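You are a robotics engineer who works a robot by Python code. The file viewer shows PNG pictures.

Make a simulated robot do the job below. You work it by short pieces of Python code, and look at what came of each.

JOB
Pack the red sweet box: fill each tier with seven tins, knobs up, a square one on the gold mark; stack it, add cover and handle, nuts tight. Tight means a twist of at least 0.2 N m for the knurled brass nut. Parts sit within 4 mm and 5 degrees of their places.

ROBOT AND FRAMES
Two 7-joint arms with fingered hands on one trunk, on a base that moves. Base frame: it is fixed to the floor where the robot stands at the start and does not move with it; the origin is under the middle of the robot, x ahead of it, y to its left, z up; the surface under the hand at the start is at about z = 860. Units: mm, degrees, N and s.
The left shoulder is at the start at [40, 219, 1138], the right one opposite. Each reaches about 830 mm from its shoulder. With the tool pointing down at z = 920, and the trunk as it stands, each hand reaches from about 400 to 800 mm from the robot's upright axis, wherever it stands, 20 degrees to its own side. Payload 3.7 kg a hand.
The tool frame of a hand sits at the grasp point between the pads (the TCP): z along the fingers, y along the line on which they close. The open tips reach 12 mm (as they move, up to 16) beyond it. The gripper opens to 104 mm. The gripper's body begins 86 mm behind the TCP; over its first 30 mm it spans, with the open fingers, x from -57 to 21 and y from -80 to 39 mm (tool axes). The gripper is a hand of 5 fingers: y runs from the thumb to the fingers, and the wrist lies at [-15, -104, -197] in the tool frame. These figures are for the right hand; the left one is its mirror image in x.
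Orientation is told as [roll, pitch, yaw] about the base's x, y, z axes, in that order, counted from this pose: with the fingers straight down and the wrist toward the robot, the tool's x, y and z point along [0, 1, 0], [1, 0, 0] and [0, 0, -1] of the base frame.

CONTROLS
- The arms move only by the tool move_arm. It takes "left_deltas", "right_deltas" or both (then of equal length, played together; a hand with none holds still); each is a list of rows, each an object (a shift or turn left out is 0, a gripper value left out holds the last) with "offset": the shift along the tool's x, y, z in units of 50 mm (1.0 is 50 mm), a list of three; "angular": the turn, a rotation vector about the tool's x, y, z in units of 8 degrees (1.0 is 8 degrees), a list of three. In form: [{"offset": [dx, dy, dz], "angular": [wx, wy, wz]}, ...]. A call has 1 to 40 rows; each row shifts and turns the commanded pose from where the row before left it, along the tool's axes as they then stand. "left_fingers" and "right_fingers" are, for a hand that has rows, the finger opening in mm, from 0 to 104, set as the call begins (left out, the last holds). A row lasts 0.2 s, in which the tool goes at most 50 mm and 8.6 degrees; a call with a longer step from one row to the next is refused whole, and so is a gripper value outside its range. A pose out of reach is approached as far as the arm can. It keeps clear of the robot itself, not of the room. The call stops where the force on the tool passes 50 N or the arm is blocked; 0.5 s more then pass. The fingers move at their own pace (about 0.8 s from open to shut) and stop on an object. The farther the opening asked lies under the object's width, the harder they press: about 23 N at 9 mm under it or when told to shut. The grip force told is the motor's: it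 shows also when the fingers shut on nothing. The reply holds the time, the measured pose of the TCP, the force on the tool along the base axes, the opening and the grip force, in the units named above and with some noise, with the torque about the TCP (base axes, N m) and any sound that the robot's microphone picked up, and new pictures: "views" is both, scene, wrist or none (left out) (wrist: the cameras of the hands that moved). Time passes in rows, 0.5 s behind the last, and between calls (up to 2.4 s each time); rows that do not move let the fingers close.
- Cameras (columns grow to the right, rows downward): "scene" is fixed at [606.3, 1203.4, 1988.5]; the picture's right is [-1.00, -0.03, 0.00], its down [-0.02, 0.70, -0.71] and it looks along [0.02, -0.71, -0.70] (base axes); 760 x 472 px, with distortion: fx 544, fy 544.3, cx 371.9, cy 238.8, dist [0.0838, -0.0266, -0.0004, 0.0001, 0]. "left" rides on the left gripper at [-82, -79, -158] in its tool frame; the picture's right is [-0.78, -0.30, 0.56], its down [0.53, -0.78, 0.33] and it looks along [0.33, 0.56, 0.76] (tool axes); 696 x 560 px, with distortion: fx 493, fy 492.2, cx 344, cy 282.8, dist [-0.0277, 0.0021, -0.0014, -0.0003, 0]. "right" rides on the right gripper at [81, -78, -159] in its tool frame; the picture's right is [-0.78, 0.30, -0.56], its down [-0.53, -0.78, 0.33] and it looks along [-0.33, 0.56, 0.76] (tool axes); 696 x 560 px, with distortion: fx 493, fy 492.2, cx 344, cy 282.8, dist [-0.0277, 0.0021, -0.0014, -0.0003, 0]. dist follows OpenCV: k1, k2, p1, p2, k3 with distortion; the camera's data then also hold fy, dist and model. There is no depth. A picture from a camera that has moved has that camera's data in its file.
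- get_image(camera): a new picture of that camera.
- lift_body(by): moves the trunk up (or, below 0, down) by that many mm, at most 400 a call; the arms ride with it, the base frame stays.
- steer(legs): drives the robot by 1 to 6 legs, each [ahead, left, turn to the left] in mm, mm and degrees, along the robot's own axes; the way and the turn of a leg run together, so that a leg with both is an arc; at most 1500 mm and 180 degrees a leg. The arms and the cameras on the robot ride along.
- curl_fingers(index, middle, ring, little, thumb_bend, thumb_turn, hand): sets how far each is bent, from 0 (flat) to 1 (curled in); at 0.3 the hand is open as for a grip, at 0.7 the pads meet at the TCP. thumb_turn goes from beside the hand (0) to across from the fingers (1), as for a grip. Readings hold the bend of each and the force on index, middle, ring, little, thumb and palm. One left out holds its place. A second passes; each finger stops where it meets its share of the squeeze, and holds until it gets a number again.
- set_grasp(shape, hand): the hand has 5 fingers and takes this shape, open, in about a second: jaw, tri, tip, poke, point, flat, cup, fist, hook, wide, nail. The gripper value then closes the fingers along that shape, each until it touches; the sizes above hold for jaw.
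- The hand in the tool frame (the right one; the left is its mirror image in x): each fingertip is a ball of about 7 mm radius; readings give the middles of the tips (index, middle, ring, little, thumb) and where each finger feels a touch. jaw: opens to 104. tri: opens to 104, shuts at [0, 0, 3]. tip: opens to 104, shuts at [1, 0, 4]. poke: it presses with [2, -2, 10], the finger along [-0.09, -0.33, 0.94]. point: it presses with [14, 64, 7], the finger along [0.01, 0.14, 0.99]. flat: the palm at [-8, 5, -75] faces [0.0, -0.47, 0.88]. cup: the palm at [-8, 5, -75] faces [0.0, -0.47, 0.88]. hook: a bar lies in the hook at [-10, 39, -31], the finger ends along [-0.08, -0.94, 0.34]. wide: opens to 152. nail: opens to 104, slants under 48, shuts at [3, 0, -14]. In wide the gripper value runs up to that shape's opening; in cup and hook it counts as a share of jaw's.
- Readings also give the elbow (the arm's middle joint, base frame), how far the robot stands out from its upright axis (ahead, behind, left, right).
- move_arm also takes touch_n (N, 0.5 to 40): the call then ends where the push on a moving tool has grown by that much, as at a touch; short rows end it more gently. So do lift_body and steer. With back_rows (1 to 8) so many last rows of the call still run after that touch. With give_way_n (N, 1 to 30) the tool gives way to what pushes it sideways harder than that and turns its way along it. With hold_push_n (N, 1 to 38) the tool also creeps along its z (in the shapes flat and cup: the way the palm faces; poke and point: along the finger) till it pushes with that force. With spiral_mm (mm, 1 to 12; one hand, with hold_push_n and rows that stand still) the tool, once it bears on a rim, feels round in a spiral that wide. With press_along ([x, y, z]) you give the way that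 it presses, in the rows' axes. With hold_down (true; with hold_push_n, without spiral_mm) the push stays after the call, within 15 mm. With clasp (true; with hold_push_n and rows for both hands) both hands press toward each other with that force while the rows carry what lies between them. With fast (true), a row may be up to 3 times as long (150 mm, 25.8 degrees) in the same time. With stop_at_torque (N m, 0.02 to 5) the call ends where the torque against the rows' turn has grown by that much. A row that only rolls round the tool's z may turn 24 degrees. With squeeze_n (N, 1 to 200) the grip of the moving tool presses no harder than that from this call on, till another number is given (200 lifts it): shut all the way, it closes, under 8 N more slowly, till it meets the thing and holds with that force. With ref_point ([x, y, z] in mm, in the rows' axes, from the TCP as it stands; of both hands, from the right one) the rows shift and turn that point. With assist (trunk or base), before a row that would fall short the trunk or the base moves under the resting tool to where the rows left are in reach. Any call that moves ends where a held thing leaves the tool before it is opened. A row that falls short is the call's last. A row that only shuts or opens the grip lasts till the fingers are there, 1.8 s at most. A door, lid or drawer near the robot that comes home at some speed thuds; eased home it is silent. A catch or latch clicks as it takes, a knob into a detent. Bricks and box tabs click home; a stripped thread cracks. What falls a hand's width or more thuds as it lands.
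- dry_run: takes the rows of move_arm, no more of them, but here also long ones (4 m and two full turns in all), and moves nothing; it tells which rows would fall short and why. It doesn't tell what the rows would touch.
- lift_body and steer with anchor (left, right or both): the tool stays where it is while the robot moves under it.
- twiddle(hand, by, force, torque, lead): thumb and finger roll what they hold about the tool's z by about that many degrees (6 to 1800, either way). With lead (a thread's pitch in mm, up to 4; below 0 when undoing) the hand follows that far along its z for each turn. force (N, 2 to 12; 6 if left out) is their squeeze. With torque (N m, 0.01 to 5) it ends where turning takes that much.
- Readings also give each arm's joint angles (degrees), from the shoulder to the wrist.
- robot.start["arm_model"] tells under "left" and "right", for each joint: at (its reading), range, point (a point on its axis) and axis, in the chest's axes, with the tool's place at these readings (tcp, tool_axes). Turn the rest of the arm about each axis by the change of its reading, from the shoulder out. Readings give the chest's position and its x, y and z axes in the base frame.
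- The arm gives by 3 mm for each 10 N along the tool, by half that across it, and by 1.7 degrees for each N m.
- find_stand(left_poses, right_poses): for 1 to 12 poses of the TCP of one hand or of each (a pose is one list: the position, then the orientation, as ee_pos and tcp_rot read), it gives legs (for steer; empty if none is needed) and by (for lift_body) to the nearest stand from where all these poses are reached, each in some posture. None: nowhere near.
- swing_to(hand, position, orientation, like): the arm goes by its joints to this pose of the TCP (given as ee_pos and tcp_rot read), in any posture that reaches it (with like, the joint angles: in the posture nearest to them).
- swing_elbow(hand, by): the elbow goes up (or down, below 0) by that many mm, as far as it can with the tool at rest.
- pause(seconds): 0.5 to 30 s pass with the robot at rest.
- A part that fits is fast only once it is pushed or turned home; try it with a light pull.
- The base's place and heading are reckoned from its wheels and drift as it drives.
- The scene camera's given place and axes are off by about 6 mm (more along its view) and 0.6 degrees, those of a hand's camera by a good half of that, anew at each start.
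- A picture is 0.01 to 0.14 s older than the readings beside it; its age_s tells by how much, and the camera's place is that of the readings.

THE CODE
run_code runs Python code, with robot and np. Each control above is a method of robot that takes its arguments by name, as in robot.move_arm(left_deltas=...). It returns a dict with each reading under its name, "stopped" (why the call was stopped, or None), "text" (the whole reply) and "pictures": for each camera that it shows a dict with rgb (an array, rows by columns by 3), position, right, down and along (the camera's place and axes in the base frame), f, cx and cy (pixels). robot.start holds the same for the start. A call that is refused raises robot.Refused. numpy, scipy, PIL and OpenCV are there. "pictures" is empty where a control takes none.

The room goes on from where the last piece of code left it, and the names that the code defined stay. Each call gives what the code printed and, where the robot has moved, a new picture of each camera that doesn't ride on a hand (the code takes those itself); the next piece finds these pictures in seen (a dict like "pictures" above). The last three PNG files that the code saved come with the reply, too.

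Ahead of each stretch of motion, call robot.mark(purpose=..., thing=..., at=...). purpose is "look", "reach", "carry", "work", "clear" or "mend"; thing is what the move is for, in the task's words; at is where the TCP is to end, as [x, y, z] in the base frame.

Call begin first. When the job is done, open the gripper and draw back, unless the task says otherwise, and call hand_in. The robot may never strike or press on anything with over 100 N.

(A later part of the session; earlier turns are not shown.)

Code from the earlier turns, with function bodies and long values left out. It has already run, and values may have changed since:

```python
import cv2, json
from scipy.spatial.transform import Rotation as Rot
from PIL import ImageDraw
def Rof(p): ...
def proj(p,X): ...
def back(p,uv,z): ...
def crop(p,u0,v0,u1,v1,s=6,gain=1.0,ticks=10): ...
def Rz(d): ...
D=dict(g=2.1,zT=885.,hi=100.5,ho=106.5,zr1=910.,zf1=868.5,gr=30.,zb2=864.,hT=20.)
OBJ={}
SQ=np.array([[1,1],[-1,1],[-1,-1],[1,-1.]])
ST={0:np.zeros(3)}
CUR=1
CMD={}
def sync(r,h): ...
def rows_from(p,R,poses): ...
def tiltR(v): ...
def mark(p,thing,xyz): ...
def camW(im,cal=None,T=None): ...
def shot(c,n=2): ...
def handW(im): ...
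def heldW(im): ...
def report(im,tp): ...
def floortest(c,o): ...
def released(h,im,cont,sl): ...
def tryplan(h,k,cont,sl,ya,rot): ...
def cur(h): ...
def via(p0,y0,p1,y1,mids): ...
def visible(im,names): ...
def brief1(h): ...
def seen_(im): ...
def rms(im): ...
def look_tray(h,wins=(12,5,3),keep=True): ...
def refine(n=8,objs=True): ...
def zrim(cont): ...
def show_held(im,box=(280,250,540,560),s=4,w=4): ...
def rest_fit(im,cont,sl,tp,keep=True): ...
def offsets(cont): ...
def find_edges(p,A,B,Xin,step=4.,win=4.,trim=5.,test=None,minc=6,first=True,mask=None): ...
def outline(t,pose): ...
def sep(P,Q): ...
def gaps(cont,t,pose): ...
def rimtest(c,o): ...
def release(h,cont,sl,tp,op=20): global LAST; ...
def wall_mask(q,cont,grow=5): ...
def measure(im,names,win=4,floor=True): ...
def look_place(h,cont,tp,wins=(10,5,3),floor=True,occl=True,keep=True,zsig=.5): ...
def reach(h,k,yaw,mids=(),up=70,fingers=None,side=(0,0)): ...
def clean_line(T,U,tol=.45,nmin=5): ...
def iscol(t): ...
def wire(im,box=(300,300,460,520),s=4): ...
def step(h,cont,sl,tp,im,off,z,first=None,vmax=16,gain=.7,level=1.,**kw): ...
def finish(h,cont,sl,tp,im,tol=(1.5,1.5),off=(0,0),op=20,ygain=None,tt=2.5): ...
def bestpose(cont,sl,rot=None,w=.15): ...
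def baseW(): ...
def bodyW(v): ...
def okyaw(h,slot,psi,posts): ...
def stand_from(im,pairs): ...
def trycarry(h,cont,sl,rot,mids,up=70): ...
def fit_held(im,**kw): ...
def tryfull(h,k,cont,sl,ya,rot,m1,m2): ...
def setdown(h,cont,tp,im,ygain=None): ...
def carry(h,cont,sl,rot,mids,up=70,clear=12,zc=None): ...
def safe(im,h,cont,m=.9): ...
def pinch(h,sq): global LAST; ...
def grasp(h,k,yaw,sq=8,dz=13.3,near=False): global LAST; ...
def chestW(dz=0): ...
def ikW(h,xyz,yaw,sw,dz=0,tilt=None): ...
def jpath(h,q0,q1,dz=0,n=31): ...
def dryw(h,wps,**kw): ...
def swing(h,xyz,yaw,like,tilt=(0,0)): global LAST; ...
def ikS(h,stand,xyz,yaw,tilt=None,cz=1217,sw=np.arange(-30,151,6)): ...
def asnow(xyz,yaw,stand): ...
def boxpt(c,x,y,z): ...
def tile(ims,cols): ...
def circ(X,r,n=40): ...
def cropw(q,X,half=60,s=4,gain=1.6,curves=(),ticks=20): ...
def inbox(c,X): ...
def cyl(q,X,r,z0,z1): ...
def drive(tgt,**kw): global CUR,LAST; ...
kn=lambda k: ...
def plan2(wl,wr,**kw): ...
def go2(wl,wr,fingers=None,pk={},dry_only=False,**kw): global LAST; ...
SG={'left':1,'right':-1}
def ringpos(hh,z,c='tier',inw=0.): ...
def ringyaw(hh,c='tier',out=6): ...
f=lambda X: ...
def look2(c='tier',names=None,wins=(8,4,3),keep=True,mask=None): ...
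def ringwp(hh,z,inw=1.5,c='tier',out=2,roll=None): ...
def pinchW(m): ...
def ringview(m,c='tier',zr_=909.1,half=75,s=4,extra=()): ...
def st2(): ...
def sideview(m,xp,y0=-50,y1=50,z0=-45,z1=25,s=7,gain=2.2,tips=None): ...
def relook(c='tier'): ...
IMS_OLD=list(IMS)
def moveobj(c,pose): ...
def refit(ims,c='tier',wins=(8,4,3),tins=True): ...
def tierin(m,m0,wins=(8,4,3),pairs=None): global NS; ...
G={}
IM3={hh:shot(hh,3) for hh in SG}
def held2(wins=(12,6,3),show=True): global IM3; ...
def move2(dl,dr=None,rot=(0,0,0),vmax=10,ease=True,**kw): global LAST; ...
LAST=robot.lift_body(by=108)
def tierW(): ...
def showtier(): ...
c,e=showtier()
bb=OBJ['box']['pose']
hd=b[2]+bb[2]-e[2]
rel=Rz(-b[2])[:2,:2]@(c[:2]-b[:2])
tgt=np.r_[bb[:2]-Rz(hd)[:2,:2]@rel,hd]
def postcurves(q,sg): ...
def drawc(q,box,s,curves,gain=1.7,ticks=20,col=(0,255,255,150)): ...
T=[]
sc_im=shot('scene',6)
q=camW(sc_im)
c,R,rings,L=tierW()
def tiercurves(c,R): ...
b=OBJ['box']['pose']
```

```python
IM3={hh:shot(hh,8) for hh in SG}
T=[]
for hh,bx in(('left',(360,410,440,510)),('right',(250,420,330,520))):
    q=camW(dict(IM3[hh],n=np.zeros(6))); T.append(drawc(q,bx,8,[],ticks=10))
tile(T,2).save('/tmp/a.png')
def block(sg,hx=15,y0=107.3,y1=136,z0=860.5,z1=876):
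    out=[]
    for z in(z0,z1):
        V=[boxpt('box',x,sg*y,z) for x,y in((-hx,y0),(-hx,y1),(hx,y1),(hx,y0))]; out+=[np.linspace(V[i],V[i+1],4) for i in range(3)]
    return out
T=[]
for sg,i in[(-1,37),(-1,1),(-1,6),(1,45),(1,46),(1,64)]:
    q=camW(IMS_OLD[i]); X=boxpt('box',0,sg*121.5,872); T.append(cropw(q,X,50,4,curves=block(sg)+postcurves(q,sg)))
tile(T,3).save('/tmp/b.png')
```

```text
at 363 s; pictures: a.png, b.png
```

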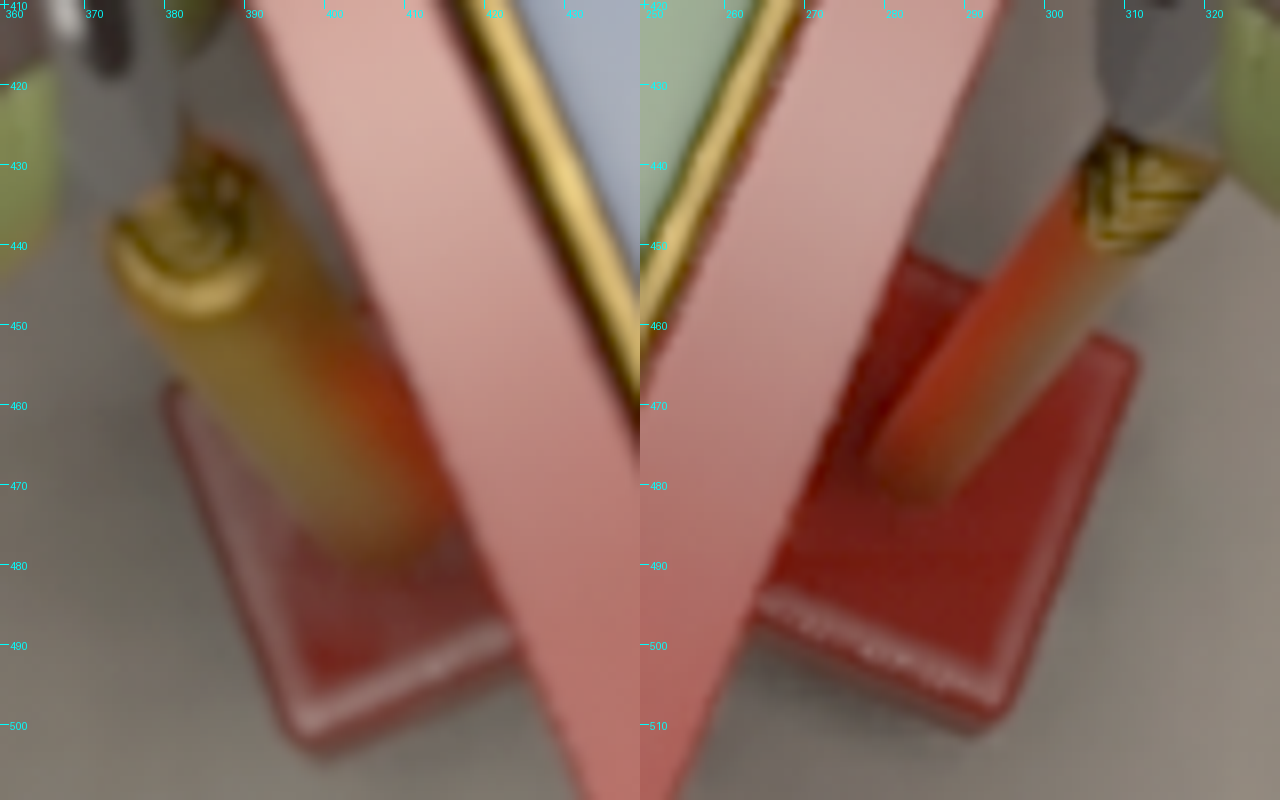

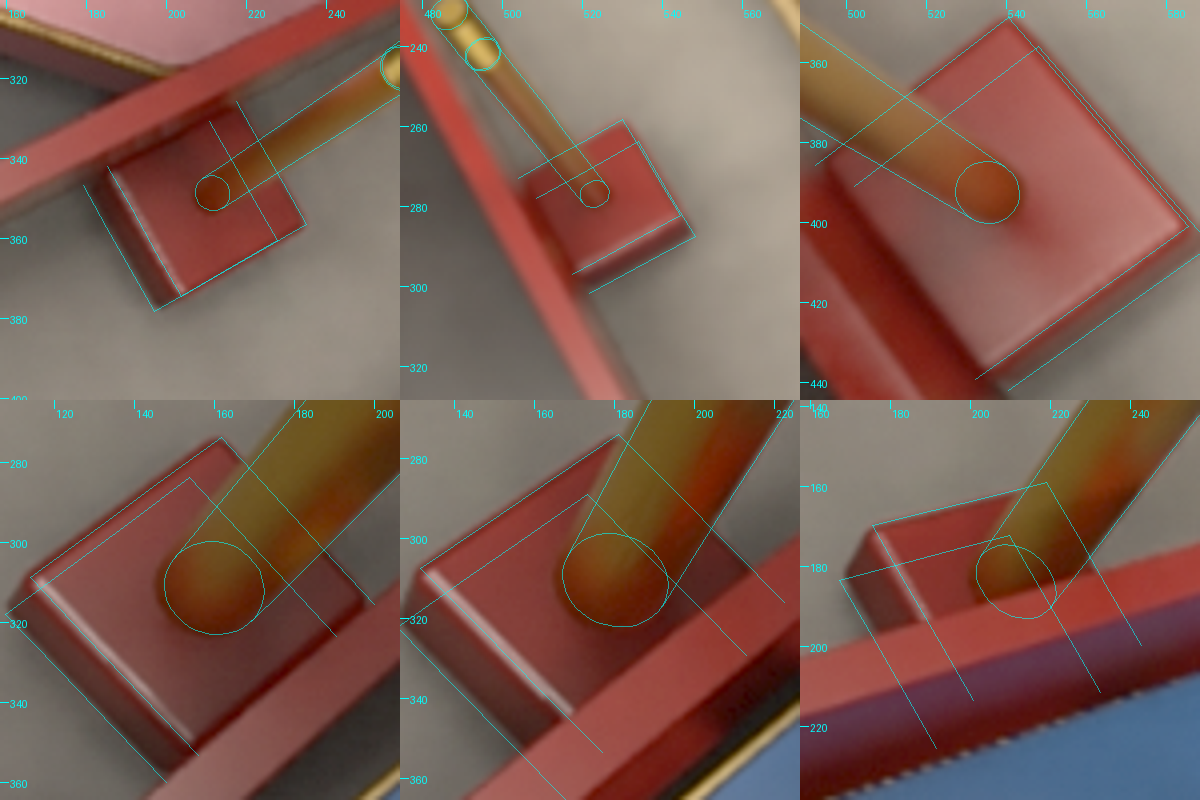

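```python
from scipy.ndimage import map_coordinates, gaussian_filter
def prof_edge(F,u,nrm,win,sign=0):
    "subpixel offset along nrm of the strongest step in F (HxW or HxWxC) at points u"
    s=np.arange(-win,win+.01,.25); P=u[:,None,:]+s[None,:,None]*nrm[:,None,:]; F3=F if F.ndim==3 else F[...,None]
    V=np.stack([map_coordinates(F3[...,c],[P[...,1],P[...,0]],order=1,mode='nearest') for c in range(F3.shape[2])],-1); g=np.gradient(V,axis=1)*4
    g=np.linalg.norm(g,axis=-1) if sign==0 else g[...,0]*sign
    from scipy.ndimage import gaussian_filter1d
    g=gaussian_filter1d(g,2.5,axis=1); j=np.clip(g.argmax(1),1,len(s)-2); i=np.arange(len(u)); a,b,c=g[i,j-1],g[i,j],g[i,j+1]
    return s[j]+.25*np.clip(.5*(a-c)/(a-2*b+c-1e-9),-1,1),b,(j>1)&(j<len(s)-2)
def fit_curves(q,curves,F,win=(6,3,2),sign=0,ming=2,ok=None,free=((1,0,0),(0,1,0))):
    "curves: list of (points, outward 3D directions). Solve the shift that lays them on the picture's edges"
    Bm=np.array(free,float); d=np.zeros(len(Bm))
    for w in win:
        rows=[];rhs=[];pts=[];ids=[]
        for ci,(V,O) in enumerate(curves):
            V=V+d@Bm; u=proj(q,V); t=np.gradient(u,axis=0); t/=np.linalg.norm(t,axis=1,keepdims=True); n=np.c_[-t[:,1],t[:,0]]; n*=np.sign(((proj(q,V+O)-u)*n).sum(1))[:,None]
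            o,g,k=prof_edge(F,u,n,w,sign); k&=(g>ming)&(u[:,0]>4)&(u[:,0]<691)&(u[:,1]>4)&(u[:,1]<555)
            if ok is not None: k&=ok(u)
            J=np.stack([((proj(q,V+b)-u)*n).sum(1) for b in Bm],-1); rows.append(J[k]); rhs.append(o[k]); pts.append((u+o[:,None]*n)[k]); ids.append(np.full(k.sum(),ci))
        J=np.concatenate(rows); r=np.concatenate(rhs); ids=np.concatenate(ids); x=np.zeros(len(Bm))
        for it in range(12):
            ww=1/(1+((r-J@x)/(.6 if it>3 else 2))**2); x=np.linalg.solve((J*ww[:,None]).T@J+np.eye(len(Bm))*.02,(J*ww[:,None]).T@r)
        d=d+x
    e=r-J@x
    return d@Bm,np.concatenate(pts),[(int((ids==i).sum()),round(float(np.median(e[ids==i])),2) if (ids==i).any() else None) for i in range(len(curves))]
BLK=dict(hx=15.,y1=136.3,z1=876.5,z0=864.5)
def blockfit(q,sg,d0=np.zeros(3),ok=None,win=(7,3,2)):
    a=q['rgb'].astype(float); F=gaussian_filter(100*(a[...,0]-a[...,1])/(a[...,0]+a[...,1]+10),.5); Rb=Rz(OBJ['box']['pose'][2]); hx,y1,z1,z0=[BLK[k] for k in('hx','y1','z1','z0')]
    seg=lambda A,B,O,n=16:(np.linspace(boxpt('box',*A),boxpt('box',*B),n)+d0,np.tile(Rb@O,(n,1)))
    cs=[seg((-hx+3,sg*y1,z1),(hx-3,sg*y1,z1),[0,sg,0]),seg((-hx,sg*(y1-3),z0),(-hx,sg*(y1-15),z0),[-1,0,0]),seg((hx,sg*(y1-2.5),z1),(hx,sg*(y1-5),z1),[1,0,0],5)]
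    d,pts,info=fit_curves(q,cs,F,win=win,sign=-1,ming=1.2,ok=ok); return d+d0,pts,info
def ringfit(q,X,R,rh,arcs):
    a=gaussian_filter(q['rgb'].astype(float),(.5,.5,0)); F=100*((a[...,0]+a[...,1])/2-a[...,2])/(a.mean(-1)+20); cs=[]
    for a0,a1,dz in arcs:
        an=np.radians(np.linspace(a0,a1,14)); O=np.c_[np.cos(an),np.sin(an),0*an]@R.T; cs.append((X+12.05*O+R[:,2]*dz,O))
    return fit_curves(q,cs,a,win=(4,2.5,2),ming=3)
def align(show=True,d0={'left':np.zeros(3),'right':np.zeros(3)}):
    c,R,rings,L=tierW(); out={}; T=[]; T2=[]
    for hh in('left','right'):
        sg=SG[hh]; q=camW(dict(IM3[hh],n=np.zeros(6))); d,pts,info=blockfit(q,sg,d0[hh]); post=boxpt('box',0,sg*121.5,0)+d; X=rings[hh]+8*R[:,2]
        e=RINGOFF[hh]; X=X+e; out[hh]=(post-X+8*R[:,2])*[1,1,0]; print(hh,'block shift',d.round(2),info,'ring bottom z',round(X[2]-8,1),'post - ring (box axes)',(Rz(-OBJ['box']['pose'][2])@out[hh]).round(2)[:2]); d0[hh]=d
        if show:
            cs=[V+d for V in block(sg,BLK['hx'],107.3,BLK['y1'],BLK['z0'],BLK['z1'])+postcurves(q,sg)]; u,v=proj(q,boxpt('box',0,sg*121.5,900)+d).round().astype(int); bx=(u-45,min(v-50,460),u+45,min(v+50,560)); I=drawc(q,bx,6,cs,ticks=10); dd=ImageDraw.Draw(I)
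            for p_ in (pts-bx[:2]+.5)*6: dd.ellipse([p_[0]-2,p_[1]-2,p_[0]+2,p_[1]+2],fill=(255,0,255))
            T.append(I); u,v=proj(q,X).round().astype(int); rh=6.9 if sg>0 else 4.9; cc=lambda X,r:(circ((0,0,0),r))@R.T+X
            T2.append(drawc(q,(u-45,v-45,u+45,v+55),6,[cc(X,12),cc(X,rh),cc(X-8*R[:,2],rh),circ(post+[0,0,986.5],3.8)],ticks=10))
    if show: tile(T2+T,2).save('/tmp/a.png')
    return out
RINGOFF={hh:np.zeros(3) for hh in SG}
for hh in SG: G[hh]=tierin(IM3[hh],G[hh],wins=(5,3))
A_=align()
```

```text
left block shift [3.5  1.06 0.  ] [(14, 0.02), (16, 0.02), (1, 1.08)] ring bottom z 1055.4 post - ring (box axes) [ 1.93 -1.74]
right block shift [0.82 1.99 0.  ] [(15, 0.0), (16, 0.01), (0, None)] ring bottom z 1052.9 post - ring (box axes) [-0.56 -2.11]
at 363 s; pictures: a.png
```

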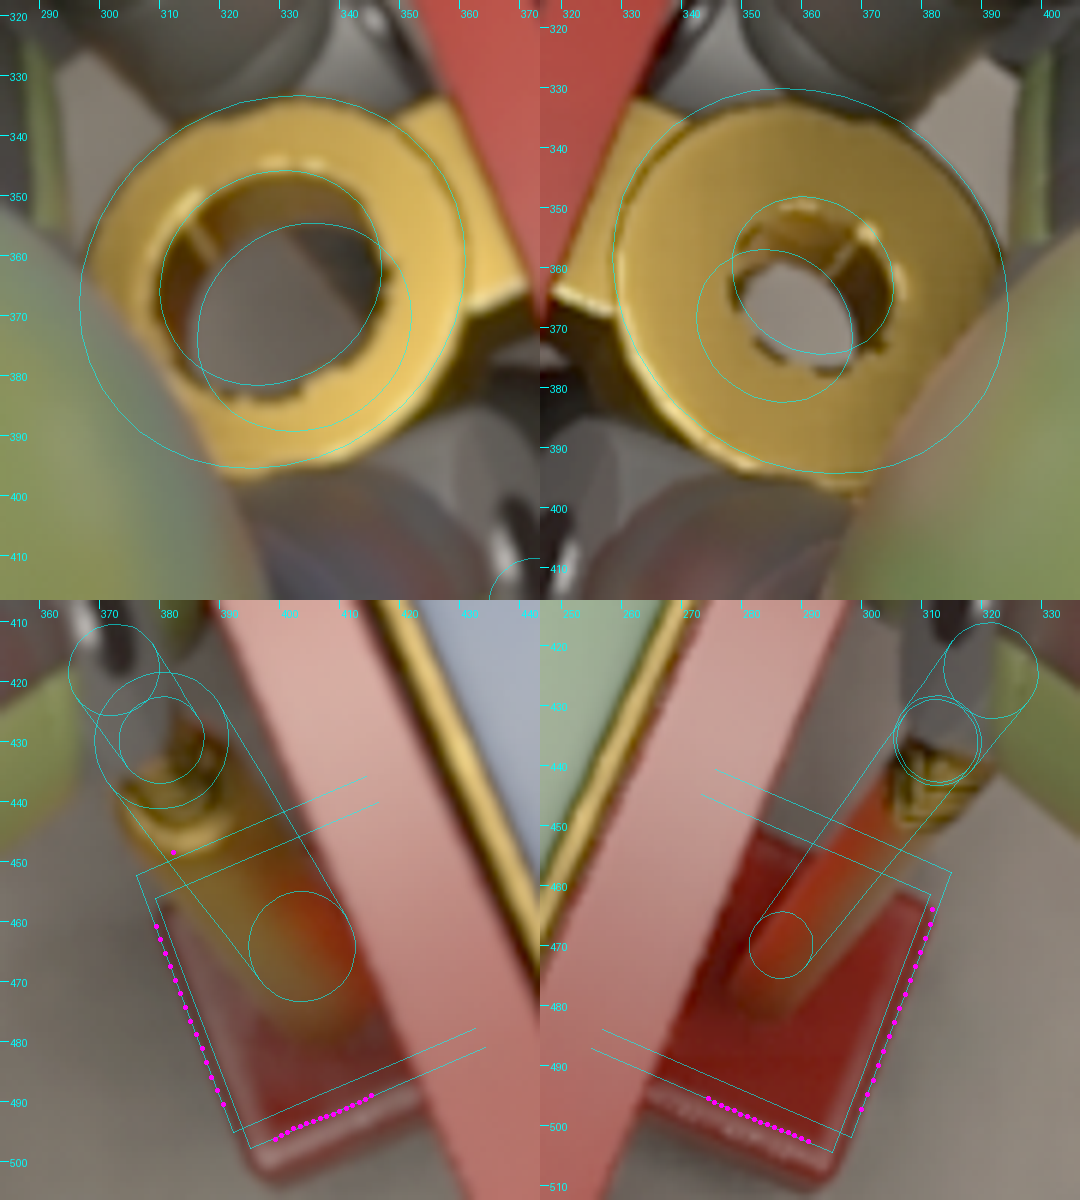

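```python
from scipy.ndimage import gaussian_filter1d
OUTER=[False]
def prof_edge(F,u,nrm,win,sign=0):
    s=np.arange(-win,win+.01,.25); P=u[:,None,:]+s[None,:,None]*nrm[:,None,:]; F3=F if F.ndim==3 else F[...,None]
    V=np.stack([map_coordinates(F3[...,c],[P[...,1],P[...,0]],order=1,mode='nearest') for c in range(F3.shape[2])],-1); g=np.gradient(V,axis=1)*4
    g=np.linalg.norm(g,axis=-1) if sign==0 else g[...,0]*sign
    g=gaussian_filter1d(g,2.5,axis=1); j=g.argmax(1)
    if OUTER[0]:
        for i in range(len(u)):
            pk=[k for k in range(1,len(s)-1) if g[i,k]>=g[i,k-1] and g[i,k]>g[i,k+1] and g[i,k]>max(.3*g[i].max(),1.2)]
            if pk: j[i]=pk[-1]
    j=np.clip(j,1,len(s)-2); i=np.arange(len(u)); a,b,c=g[i,j-1],g[i,j],g[i,j+1]
    return s[j]+.25*np.clip(.5*(a-c)/(a-2*b+c-1e-9),-1,1),b,(j>1)&(j<len(s)-2)
_bf=blockfit
def blockfit(q,sg,d0=np.zeros(3),ok=None,win=(7,4,2)):
    OUTER[0]=True
    try: return _bf(q,sg,d0,ok,win)
    finally: OUTER[0]=False
D0S={'left':np.array([-1.,1,0]),'right':np.array([-3.,2,0])}
def px2w(q,X,du):
    "horizontal world shift of X that moves its picture by du"
    return back(q,proj(q,X)+du,X[2])-X
c,R,rings,L=tierW()
for hh,du in(('left',(-.6,1.0)),('right',(.2,3.0))):
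    q=camW(dict(IM3[hh],n=np.zeros(6))); RINGOFF[hh]=px2w(q,rings[hh]+8*R[:,2],np.array(du))
print(RINGOFF); A_=align(d0=D0S)
```

```text
{'left': array([-0.25787003,  0.33786132,  0.        ]), 'right': array([-1.05520449, -0.37821526,  0.        ])}
left block shift [-1.4   1.27  0.  ] [(16, 0.01), (16, 0.08), (2, 0.89)] ring bottom z 1055.4 post - ring (box axes) [-2.71 -2.07]
right block shift [-3.23  2.13  0.  ] [(16, -0.02), (15, -0.09), (5, -0.15)] ring bottom z 1052.9 post - ring (box axes) [-3.57 -1.72]
at 363 s; pictures: a.png
```

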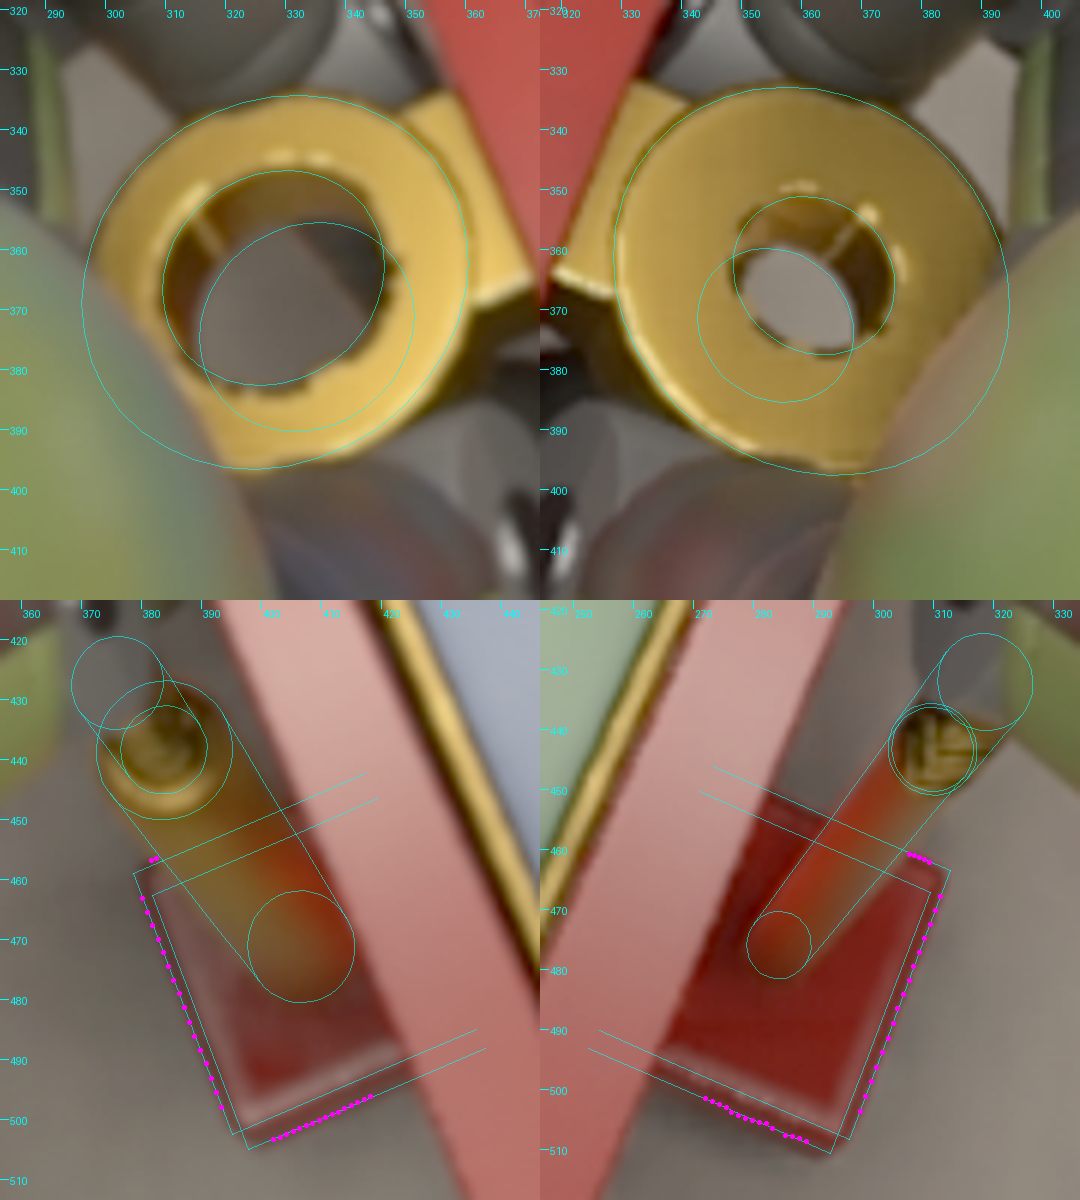

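```python
RINGC={}
for hh in SG:
    q=camW(dict(IM3[hh],n=np.zeros(6))); RINGC[hh]=Rof(q)@(rings[hh]+8*R[:,2]+RINGOFF[hh]-q['position'])
def align(show=True,d0=None,n=5):
    global IM3
    d0=D0S; IM3={hh:shot(hh,n) for hh in SG}; c,R,rings,L=tierW(); out={}; T=[]; T2=[]
    for hh in('left','right'):
        sg=SG[hh]; q=camW(dict(IM3[hh],n=np.zeros(6))); d,pts,info=blockfit(q,sg,d0[hh],win=(5,3,2)); post=boxpt('box',0,sg*121.5,0)+d; X=q['position']+Rof(q).T@RINGC[hh]
        out[hh]=np.r_[(post-X+8*R[:,2])[:2],X[2]-8]; print(hh,'block shift',d.round(2)[:2],info,'ring bottom z',round(X[2]-8,1),'post - ring',out[hh].round(2)[:2]); d0[hh]=d
        if show:
            cs=[V+d for V in block(sg,BLK['hx'],107.3,BLK['y1'],BLK['z0'],BLK['z1'])+postcurves(q,sg)]; u,v=proj(q,boxpt('box',0,sg*121.5,900)+d).round().astype(int); bx=(u-45,min(v-50,460),u+45,min(v+50,560)); I=drawc(q,bx,6,cs,ticks=10); dd=ImageDraw.Draw(I)
            for p_ in (pts-bx[:2]+.5)*6: dd.ellipse([p_[0]-2,p_[1]-2,p_[0]+2,p_[1]+2],fill=(255,0,255))
            T.append(I); u,v=proj(q,X).round().astype(int); rh=6.9 if sg>0 else 4.9; cc=lambda X,r:(circ((0,0,0),r))@R.T+X
            T2.append(drawc(q,(u-45,v-45,u+45,v+55),6,[cc(X,12),cc(X,rh),circ(post+[0,0,986.5],3.8)],ticks=10))
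    print('tier rpy',Rot.from_matrix(R).as_euler('xyz',degrees=True).round(2))
    if show: tile(T2+T,2).save('/tmp/a.png')
    return out
def goalign(A,z,gain=1.,pitch=0.,**kw):
    m=(A['left']+A['right'])/2; ex=Rz(OBJ['box']['pose'][2])[:,0]; dx=((A['left']-A['right'])*[1,1,0])@ex/2
    yaw=-np.degrees(dx/121.5)*gain; roll=-np.degrees((A['left'][2]-A['right'][2])/243)*gain*.7
    move2(np.r_[m[:2]*gain,z-m[2]],rot=Rz(OBJ['box']['pose'][2])@[roll,pitch,yaw],**kw); st2()
for hh in SG: sync(LAST,hh)
A_=align(show=False); mark('carry','upper tier onto the posts',boxpt('box',0,-115,936))
goalign(A_,1016,vmax=9,touch_n=6); A_=align()
```

```text
left block shift [-1.44  1.26] [(16, 0.02), (16, 0.05), (2, 0.91)] ring bottom z 1055.4 post - ring [-2.83 -1.96]
right block shift [-3.24  2.14] [(16, -0.02), (16, -0.06), (5, -0.15)] ring bottom z 1052.9 post - ring [-3.65 -1.57]
tier rpy [ 0.58  0.04 -2.47]
t 365.7 stopped None []
  left F [0.2, 1.3, -4.6] M [0.2, -0.02, 0.09] op 11.5 grip 16.1 ff [26.9, 0.1, 0.0, 0.0, 15.8, 0.0] tips [-0.9, 7.4, 2.2] [-0.6, -8.3, 1.3] touch [[-3.0, 9.7, 1.4], None, None, None, [0.1, -10.5, -10.0]]
  right F [0.0, -1.6, -4.2] M [-0.2, 0.02, -0.15] op 11.8 grip 16.2 ff [27.6, 0.1, 0.0, 0.0, 15.3, 0.0] tips [2.2, 7.9, 3.2] [2.7, -7.6, 0.6] touch [[4.7, 9.8, 2.1], None, None, None, [0.8, -9.4, -10.9]]
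left block shift [ 0.99 -0.28] [(14, 0.04), (16, -0.01), (0, None)] ring bottom z 1016.5 post - ring [4.89 0.7 ]
right block shift [-4.66  0.77] [(16, -0.0), (16, 0.0), (1, 1.67)] ring bottom z 1015.8 post - ring [0.69 2.85]
tier rpy [ 0.15  0.14 -2.57]
at 366 s; pictures: scene, a.png
```

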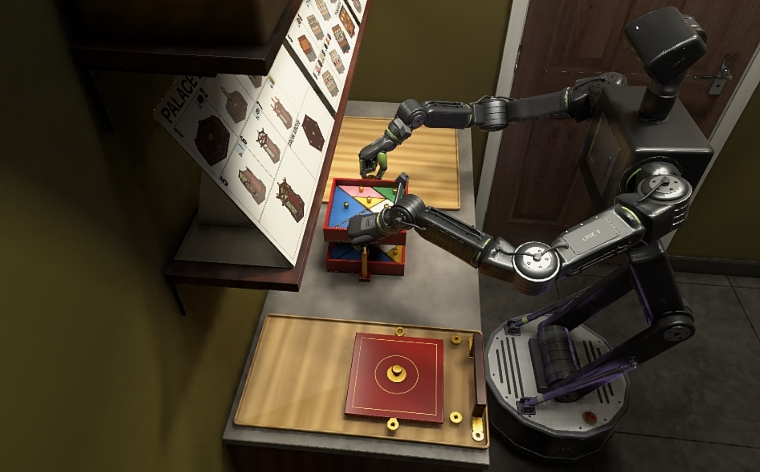

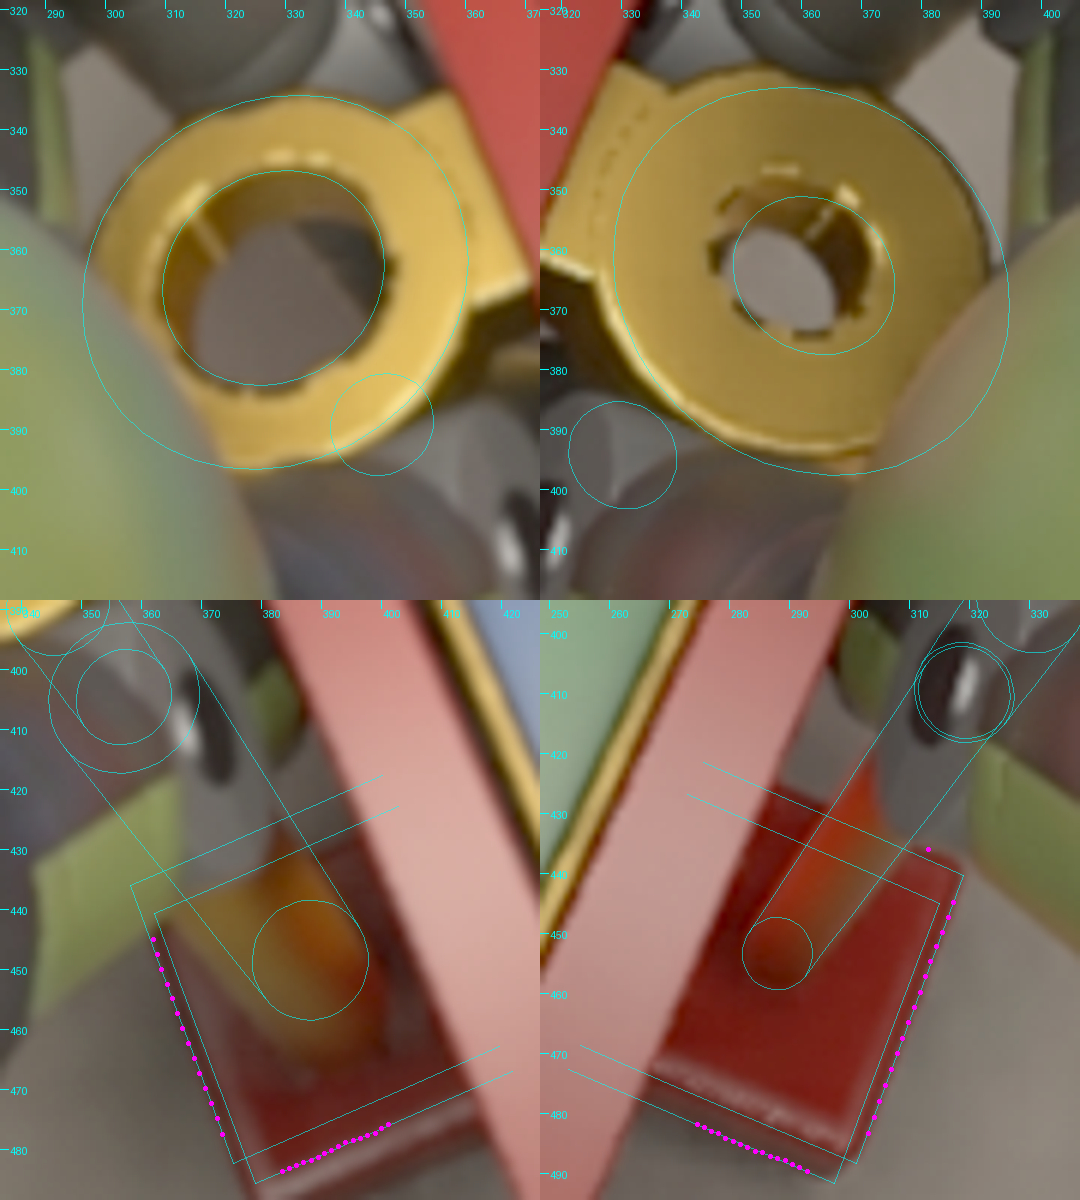

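```python
def gold(p): a=gaussian_filter(p['rgb'].astype(np.float32),(.6,.6,0)); return np.clip(100*((a[...,0]+a[...,1])/2-a[...,2])/(a.mean(-1)+20),15,45).astype(np.float32)
def track(ref,uv,p,r=36,win=12,rin=0):
    A=gold(ref); B=gold(p); u,v=np.round(uv).astype(int); t=A[v-r:v+r+1,u-r:u+r+1]; yy,xx=np.mgrid[-r:r+1,-r:r+1]; m=((xx**2+yy**2<r*r)&(xx**2+yy**2>=rin*rin)).astype(np.float32)
    S=cv2.matchTemplate(B[v-r-win:v+r+win+1,u-r-win:u+r+win+1],t,cv2.TM_SQDIFF,mask=m); j,i=np.unravel_index(S.argmin(),S.shape); f=lambda a,b,c:.5*(a-c)/(a-2*b+c)
    if not(0<i<2*win and 0<j<2*win): return np.array([i-win,j-win],float)
    return np.array([i-win+f(*S[j,i-1:i+2]),j-win+f(*S[j-1:j+2,i])])
REF={}
for hh,du in(('left',(0,0)),('right',(-2.9,-3.1))):
    q=camW(dict(IM3[hh],n=np.zeros(6))); X=q['position']+Rof(q).T@RINGC[hh]; REF[hh]=(IM3[hh]['p'],proj(q,X)+du)
def align(show=True,n=5,win=(11,4,2)):
    global IM3
    d0=D0S; IM3={hh:shot(hh,n) for hh in SG}
    for hh in SG: G[hh]=tierin(IM3[hh],G[hh],wins=(7,3))
    c,R,rings,L=tierW(); out={}; T=[]; T2=[]
    for hh in('left','right'):
        sg=SG[hh]; q=camW(dict(IM3[hh],n=np.zeros(6))); d,pts,info=blockfit(q,sg,d0[hh],win=win); post=boxpt('box',0,sg*121.5,0)+d
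        du=track(REF[hh][0],REF[hh][1],IM3[hh]['p'],rin=22 if sg>0 else 17); X=back(q,REF[hh][1]+du,rings[hh][2]+8)
        out[hh]=np.r_[(post-X+8*R[:,2])[:2],X[2]-8]; print(hh,'du',du.round(1),'block shift',d.round(2)[:2],info,'ring bottom z',round(X[2]-8,1),'post - ring',out[hh].round(2)[:2],'in hand',inbox('tier',pinchW(G[hh])).round(1)); d0[hh]=d
        if show:
            cs=[V+d for V in block(sg,BLK['hx'],107.3,BLK['y1'],BLK['z0'],BLK['z1'])+postcurves(q,sg)]; u,v=proj(q,boxpt('box',0,sg*121.5,880)+d).round().astype(int); bx=(u-45,min(v-50,460),u+45,min(v+50,560)); I=drawc(q,bx,6,cs,ticks=10); dd=ImageDraw.Draw(I)
            for p_ in (pts-bx[:2]+.5)*6: dd.ellipse([p_[0]-2,p_[1]-2,p_[0]+2,p_[1]+2],fill=(255,0,255))
            T.append(I); u,v=proj(q,X).round().astype(int); rh=6.9 if sg>0 else 4.9; cc=lambda X,r:(circ((0,0,0),r))@R.T+X
            T2.append(drawc(q,(u-45,v-45,u+45,v+55),6,[cc(X,12),cc(X,rh),circ(post+[0,0,986.5],3.8)],ticks=10))
    print('tier rpy',Rot.from_matrix(R).as_euler('xyz',degrees=True).round(2))
    if show: tile(T2+T,2).save('/tmp/a.png')
    return out
D0S['left']=np.array([-3.,0,0]); A_=align()
```

```text
left du [ 0. -0.] block shift [-4.16 -0.02] [(16, 0.02), (16, -0.02), (2, 0.73)] ring bottom z 1016.5 post - ring [-0.23  0.96] in hand [ -1.3 113.3 886.4]
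right du [-0. -0.] block shift [-4.68  0.78] [(16, 0.01), (16, 0.02), (0, None)] ring bottom z 1015.6 post - ring [-0.16  1.6 ] in hand [  -2.5 -116.5  886.9]
tier rpy [ 0.23  0.23 -2.48]
at 366 s; pictures: a.png
```

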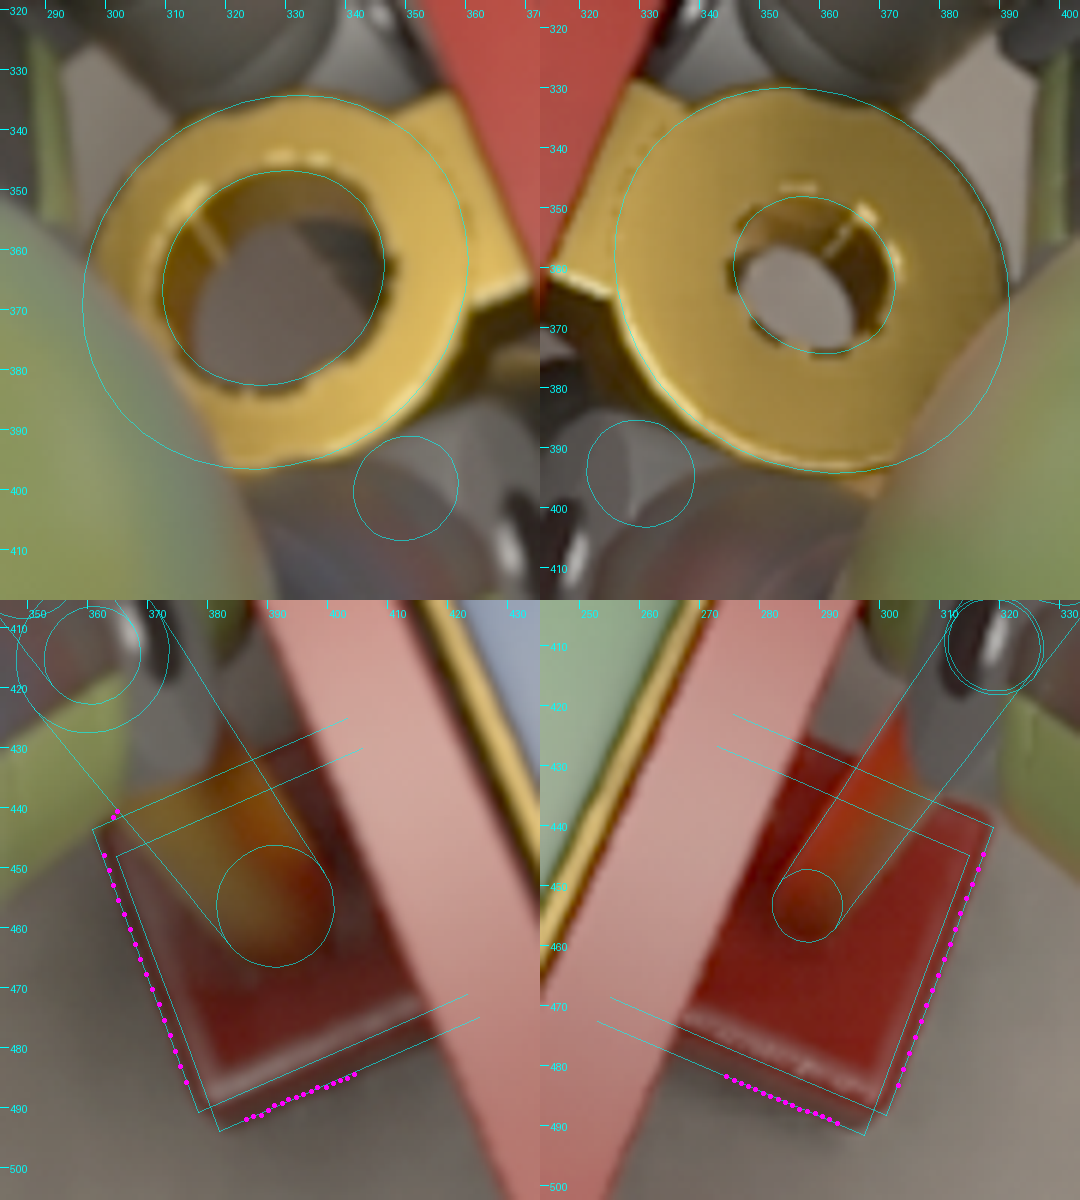

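```python
goalign(A_,998,vmax=4,touch_n=5,gain=.9); A_=align()
```

```text
t 367.3 stopped None []
  left F [1.1, 2.5, -5.7] M [0.19, -0.02, 0.13] op 11.5 grip 15.9 ff [28.7, 0.0, 0.0, 0.0, 16.0, 0.0] tips [-0.9, 7.4, 2.2] [-0.6, -8.3, 1.3] touch [[-3.1, 10.7, 2.0], None, None, None, [-0.8, -9.4, -10.6]]
  right F [0.9, -3.0, -4.9] M [-0.18, 0.04, -0.13] op 11.8 grip 15.8 ff [28.9, 0.0, 0.1, 0.0, 15.1, 0.0] tips [3.3, 8.1, 2.1] [2.7, -7.6, 0.6] touch [[4.7, 9.0, 1.5], None, None, None, [1.3, -8.7, -10.6]]
left du [-0.  -0.1] block shift [-3.43  0.52] [(14, 0.04), (16, -0.02), (0, None)] ring bottom z 998.7 post - ring [-0.17 -0.98] in hand [ -1.3 113.4 886.4]
right du [-0.   0.1] block shift [-4.01 -0.09] [(15, 0.02), (16, 0.03), (0, None)] ring bottom z 997.6 post - ring [-1.2  -0.14] in hand [  -2.3 -116.3  886.2]
tier rpy [ 0.25  0.31 -2.15]
at 367 s; pictures: scene, a.png
```

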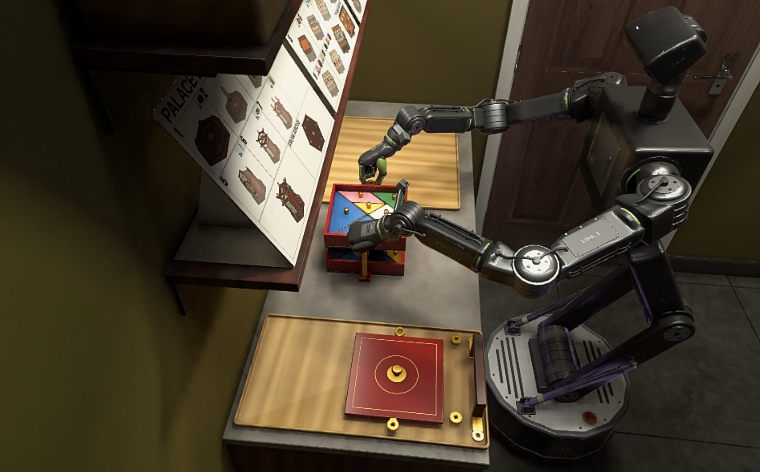

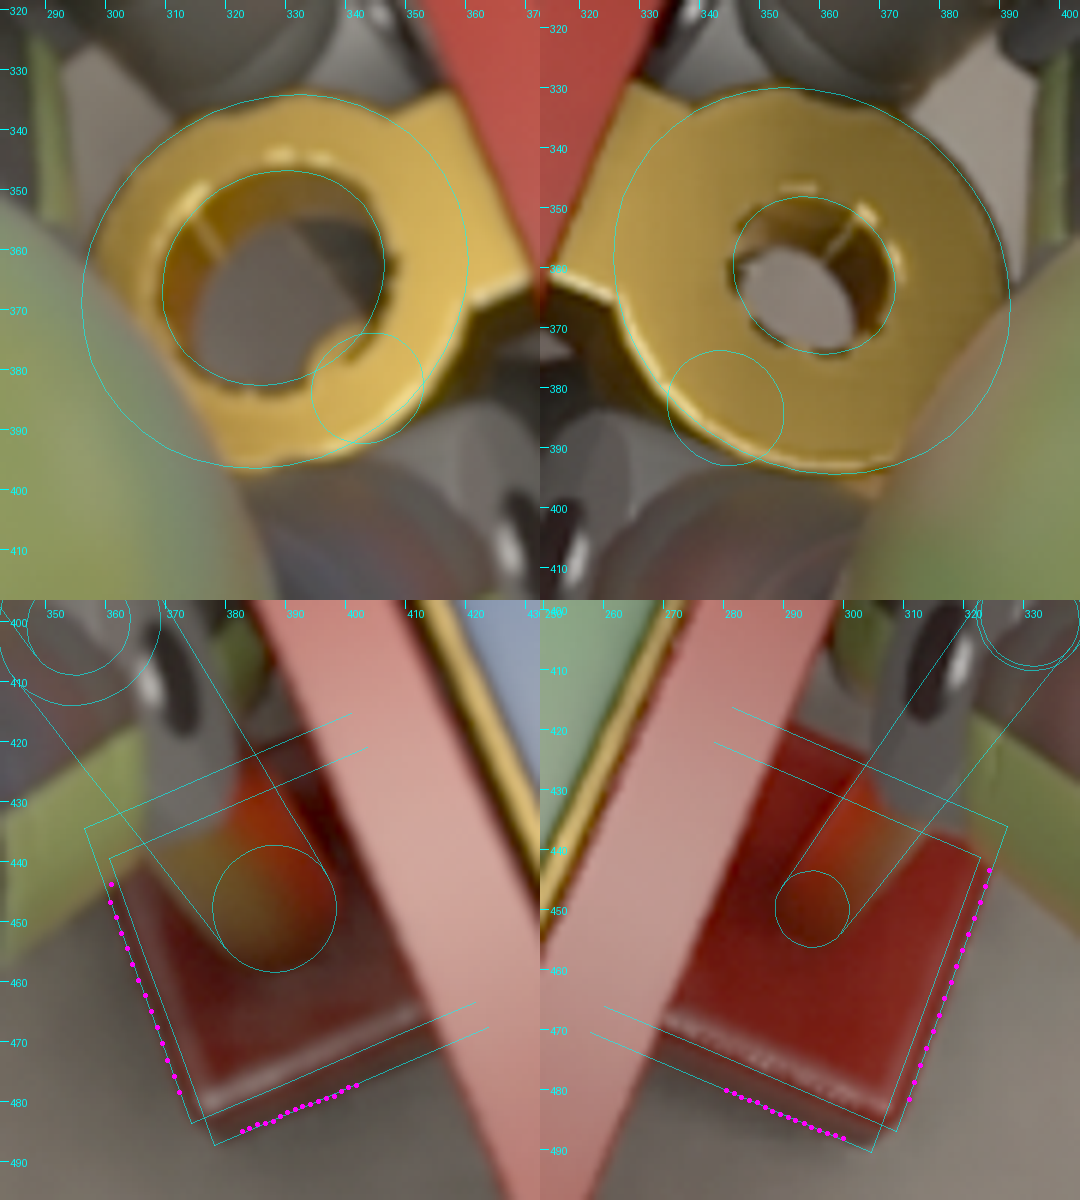

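```python
BIAS=np.array([.5,0,0])
A2={hh:A_[hh]+BIAS for hh in SG}; A2['left'][1]=(A2['left'][1]+2*A2['right'][1])/3
goalign(A2,989.5,vmax=3,touch_n=4,gain=.9); A_=align()
```

```text
t 368.6 stopped None []
  left F [0.2, 3.8, -4.5] M [0.18, -0.02, 0.16] op 11.5 grip 16.0 ff [29.3, 0.0, 0.0, 0.0, 16.1, 0.0] tips [-0.9, 7.4, 2.2] [-0.6, -8.3, 1.3] touch [[-2.4, 10.3, 1.0], None, None, None, [0.8, -9.7, -10.7]]
  right F [0.1, -4.2, -4.6] M [-0.25, 0.0, -0.14] op 11.7 grip 16.1 ff [29.8, 0.0, 0.0, 0.0, 15.2, 0.1] tips [3.3, 8.1, 2.1] [2.7, -7.6, 0.6] touch [[5.0, 9.6, 2.6], None, None, None, [0.7, -8.5, -10.9]]
left du [-0.1 -0.1] block shift [-4.82  0.55] [(12, 0.0), (16, 0.05), (0, None)] ring bottom z 989.1 post - ring [-0.8  -0.66] in hand [ -1.3 113.4 886.4]
right du [-0.1  0.2] block shift [-4.71  0.42] [(13, 0.01), (16, 0.02), (0, None)] ring bottom z 988.4 post - ring [-1.69  0.38] in hand [  -2.4 -116.4  886.8]
tier rpy [ 0.15  0.23 -2.08]
at 369 s; pictures: scene, a.png
```

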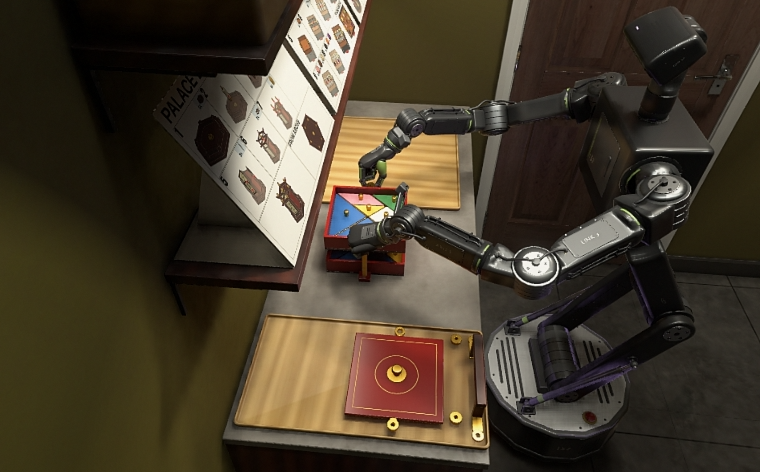

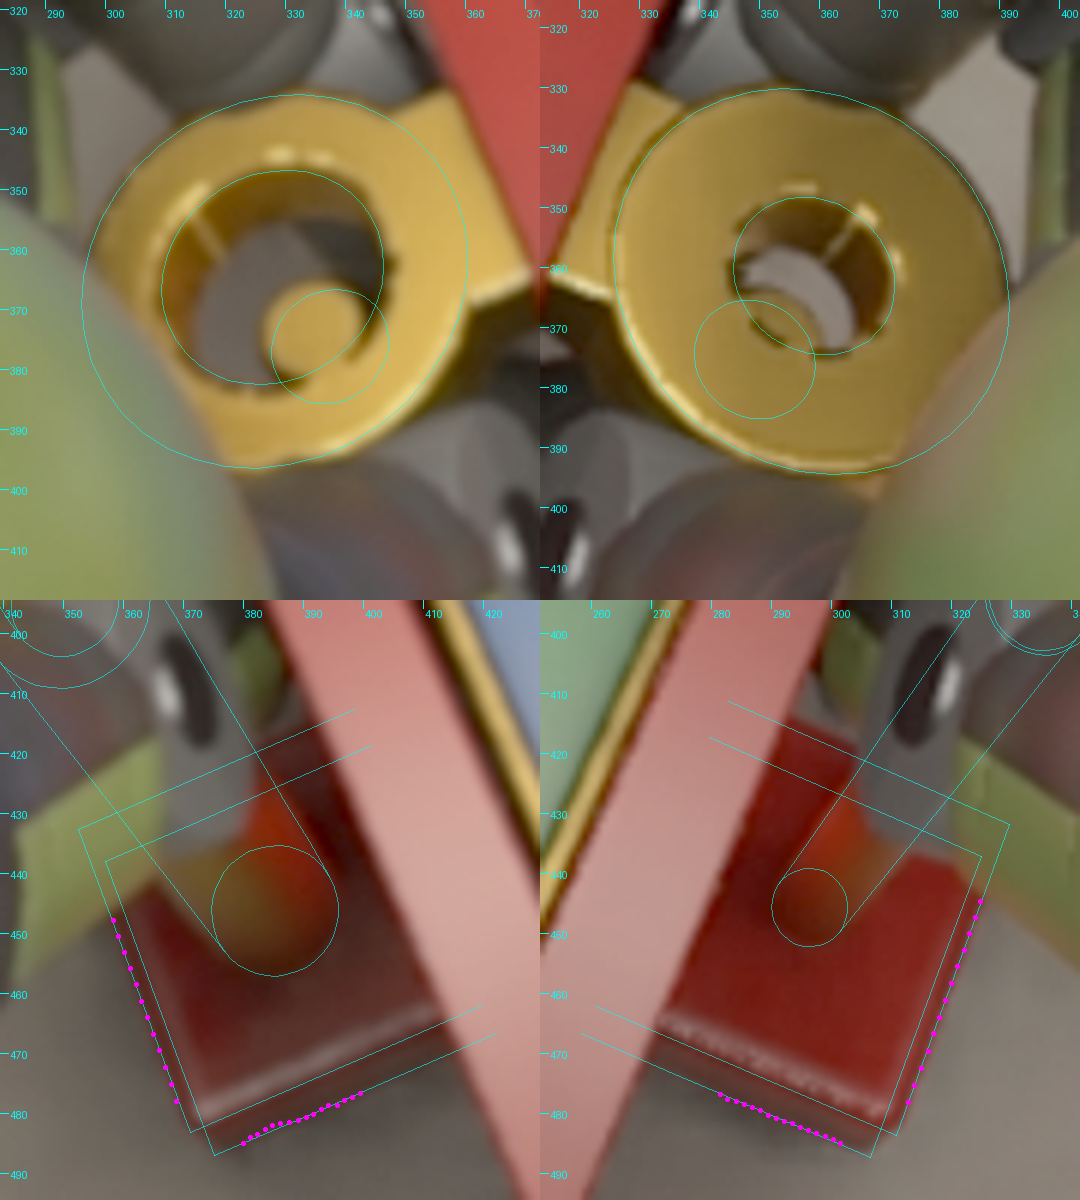

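```python
def path2(steps,**kw):
    "steps: list of (left shift, right shift) per row, world axes; hands keep their orientation"
    global LAST
    Rw=Rz(-ST[CUR][2]); a={}; P={}
    for i,hh in enumerate(('left','right')):
        p,R=CMD[hh]; cs=np.cumsum([Rw@np.array(s[i],float) for s in steps],0); P[hh]=[(p+c_,R) for c_ in cs]; a[hh+'_deltas']=rows_from(p,R,P[hh])
    LAST=robot.move_arm(**a,**kw)
    for hh in P:
        if LAST['stopped']: sync(LAST,hh)
        else: CMD[hh]=P[hh][-1]
    st2()
dn=lambda z:((0,0,-z),(0,0,-z))
path2([((-.4,.4,0),(-1.3,-.4,0)),dn(.5),dn(1),dn(1.5),dn(2),dn(2.5)],touch_n=3.5); A_=align()
```

```text
t 370.2 stopped None []
  left F [0.5, 4.2, -5.2] M [0.23, 0.01, 0.18] op 11.5 grip 16.3 ff [30.8, 0.1, 0.0, 0.1, 15.7, 0.0] tips [-0.9, 7.4, 2.2] [-0.6, -8.3, 1.3] touch [[-2.7, 9.4, 1.9], None, None, None, [0.0, -10.2, -11.1]]
  right F [0.6, -4.4, -5.0] M [-0.21, -0.02, -0.16] op 11.5 grip 16.7 ff [30.3, 0.0, 0.1, 0.0, 15.1, 0.1] tips [3.3, 8.1, 2.1] [2.7, -7.6, 0.6] touch [[4.9, 10.3, 1.8], None, None, None, [1.2, -9.4, -10.7]]
left du [-0.2 -0.1] block shift [-4.24  1.05] [(11, -0.01), (16, 0.01), (0, None)] ring bottom z 981.6 post - ring [-0.06 -0.08] in hand [ -1.3 113.3 886.4]
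right du [0.2 0.1] block shift [-5.17  2.55] [(11, 0.04), (16, -0.07), (0, None)] ring bottom z 982.1 post - ring [0.68 0.42] in hand [  -2.4 -116.2  886.4]
tier rpy [-0.12  0.44 -2.7 ]
at 370 s; pictures: scene, a.png
```

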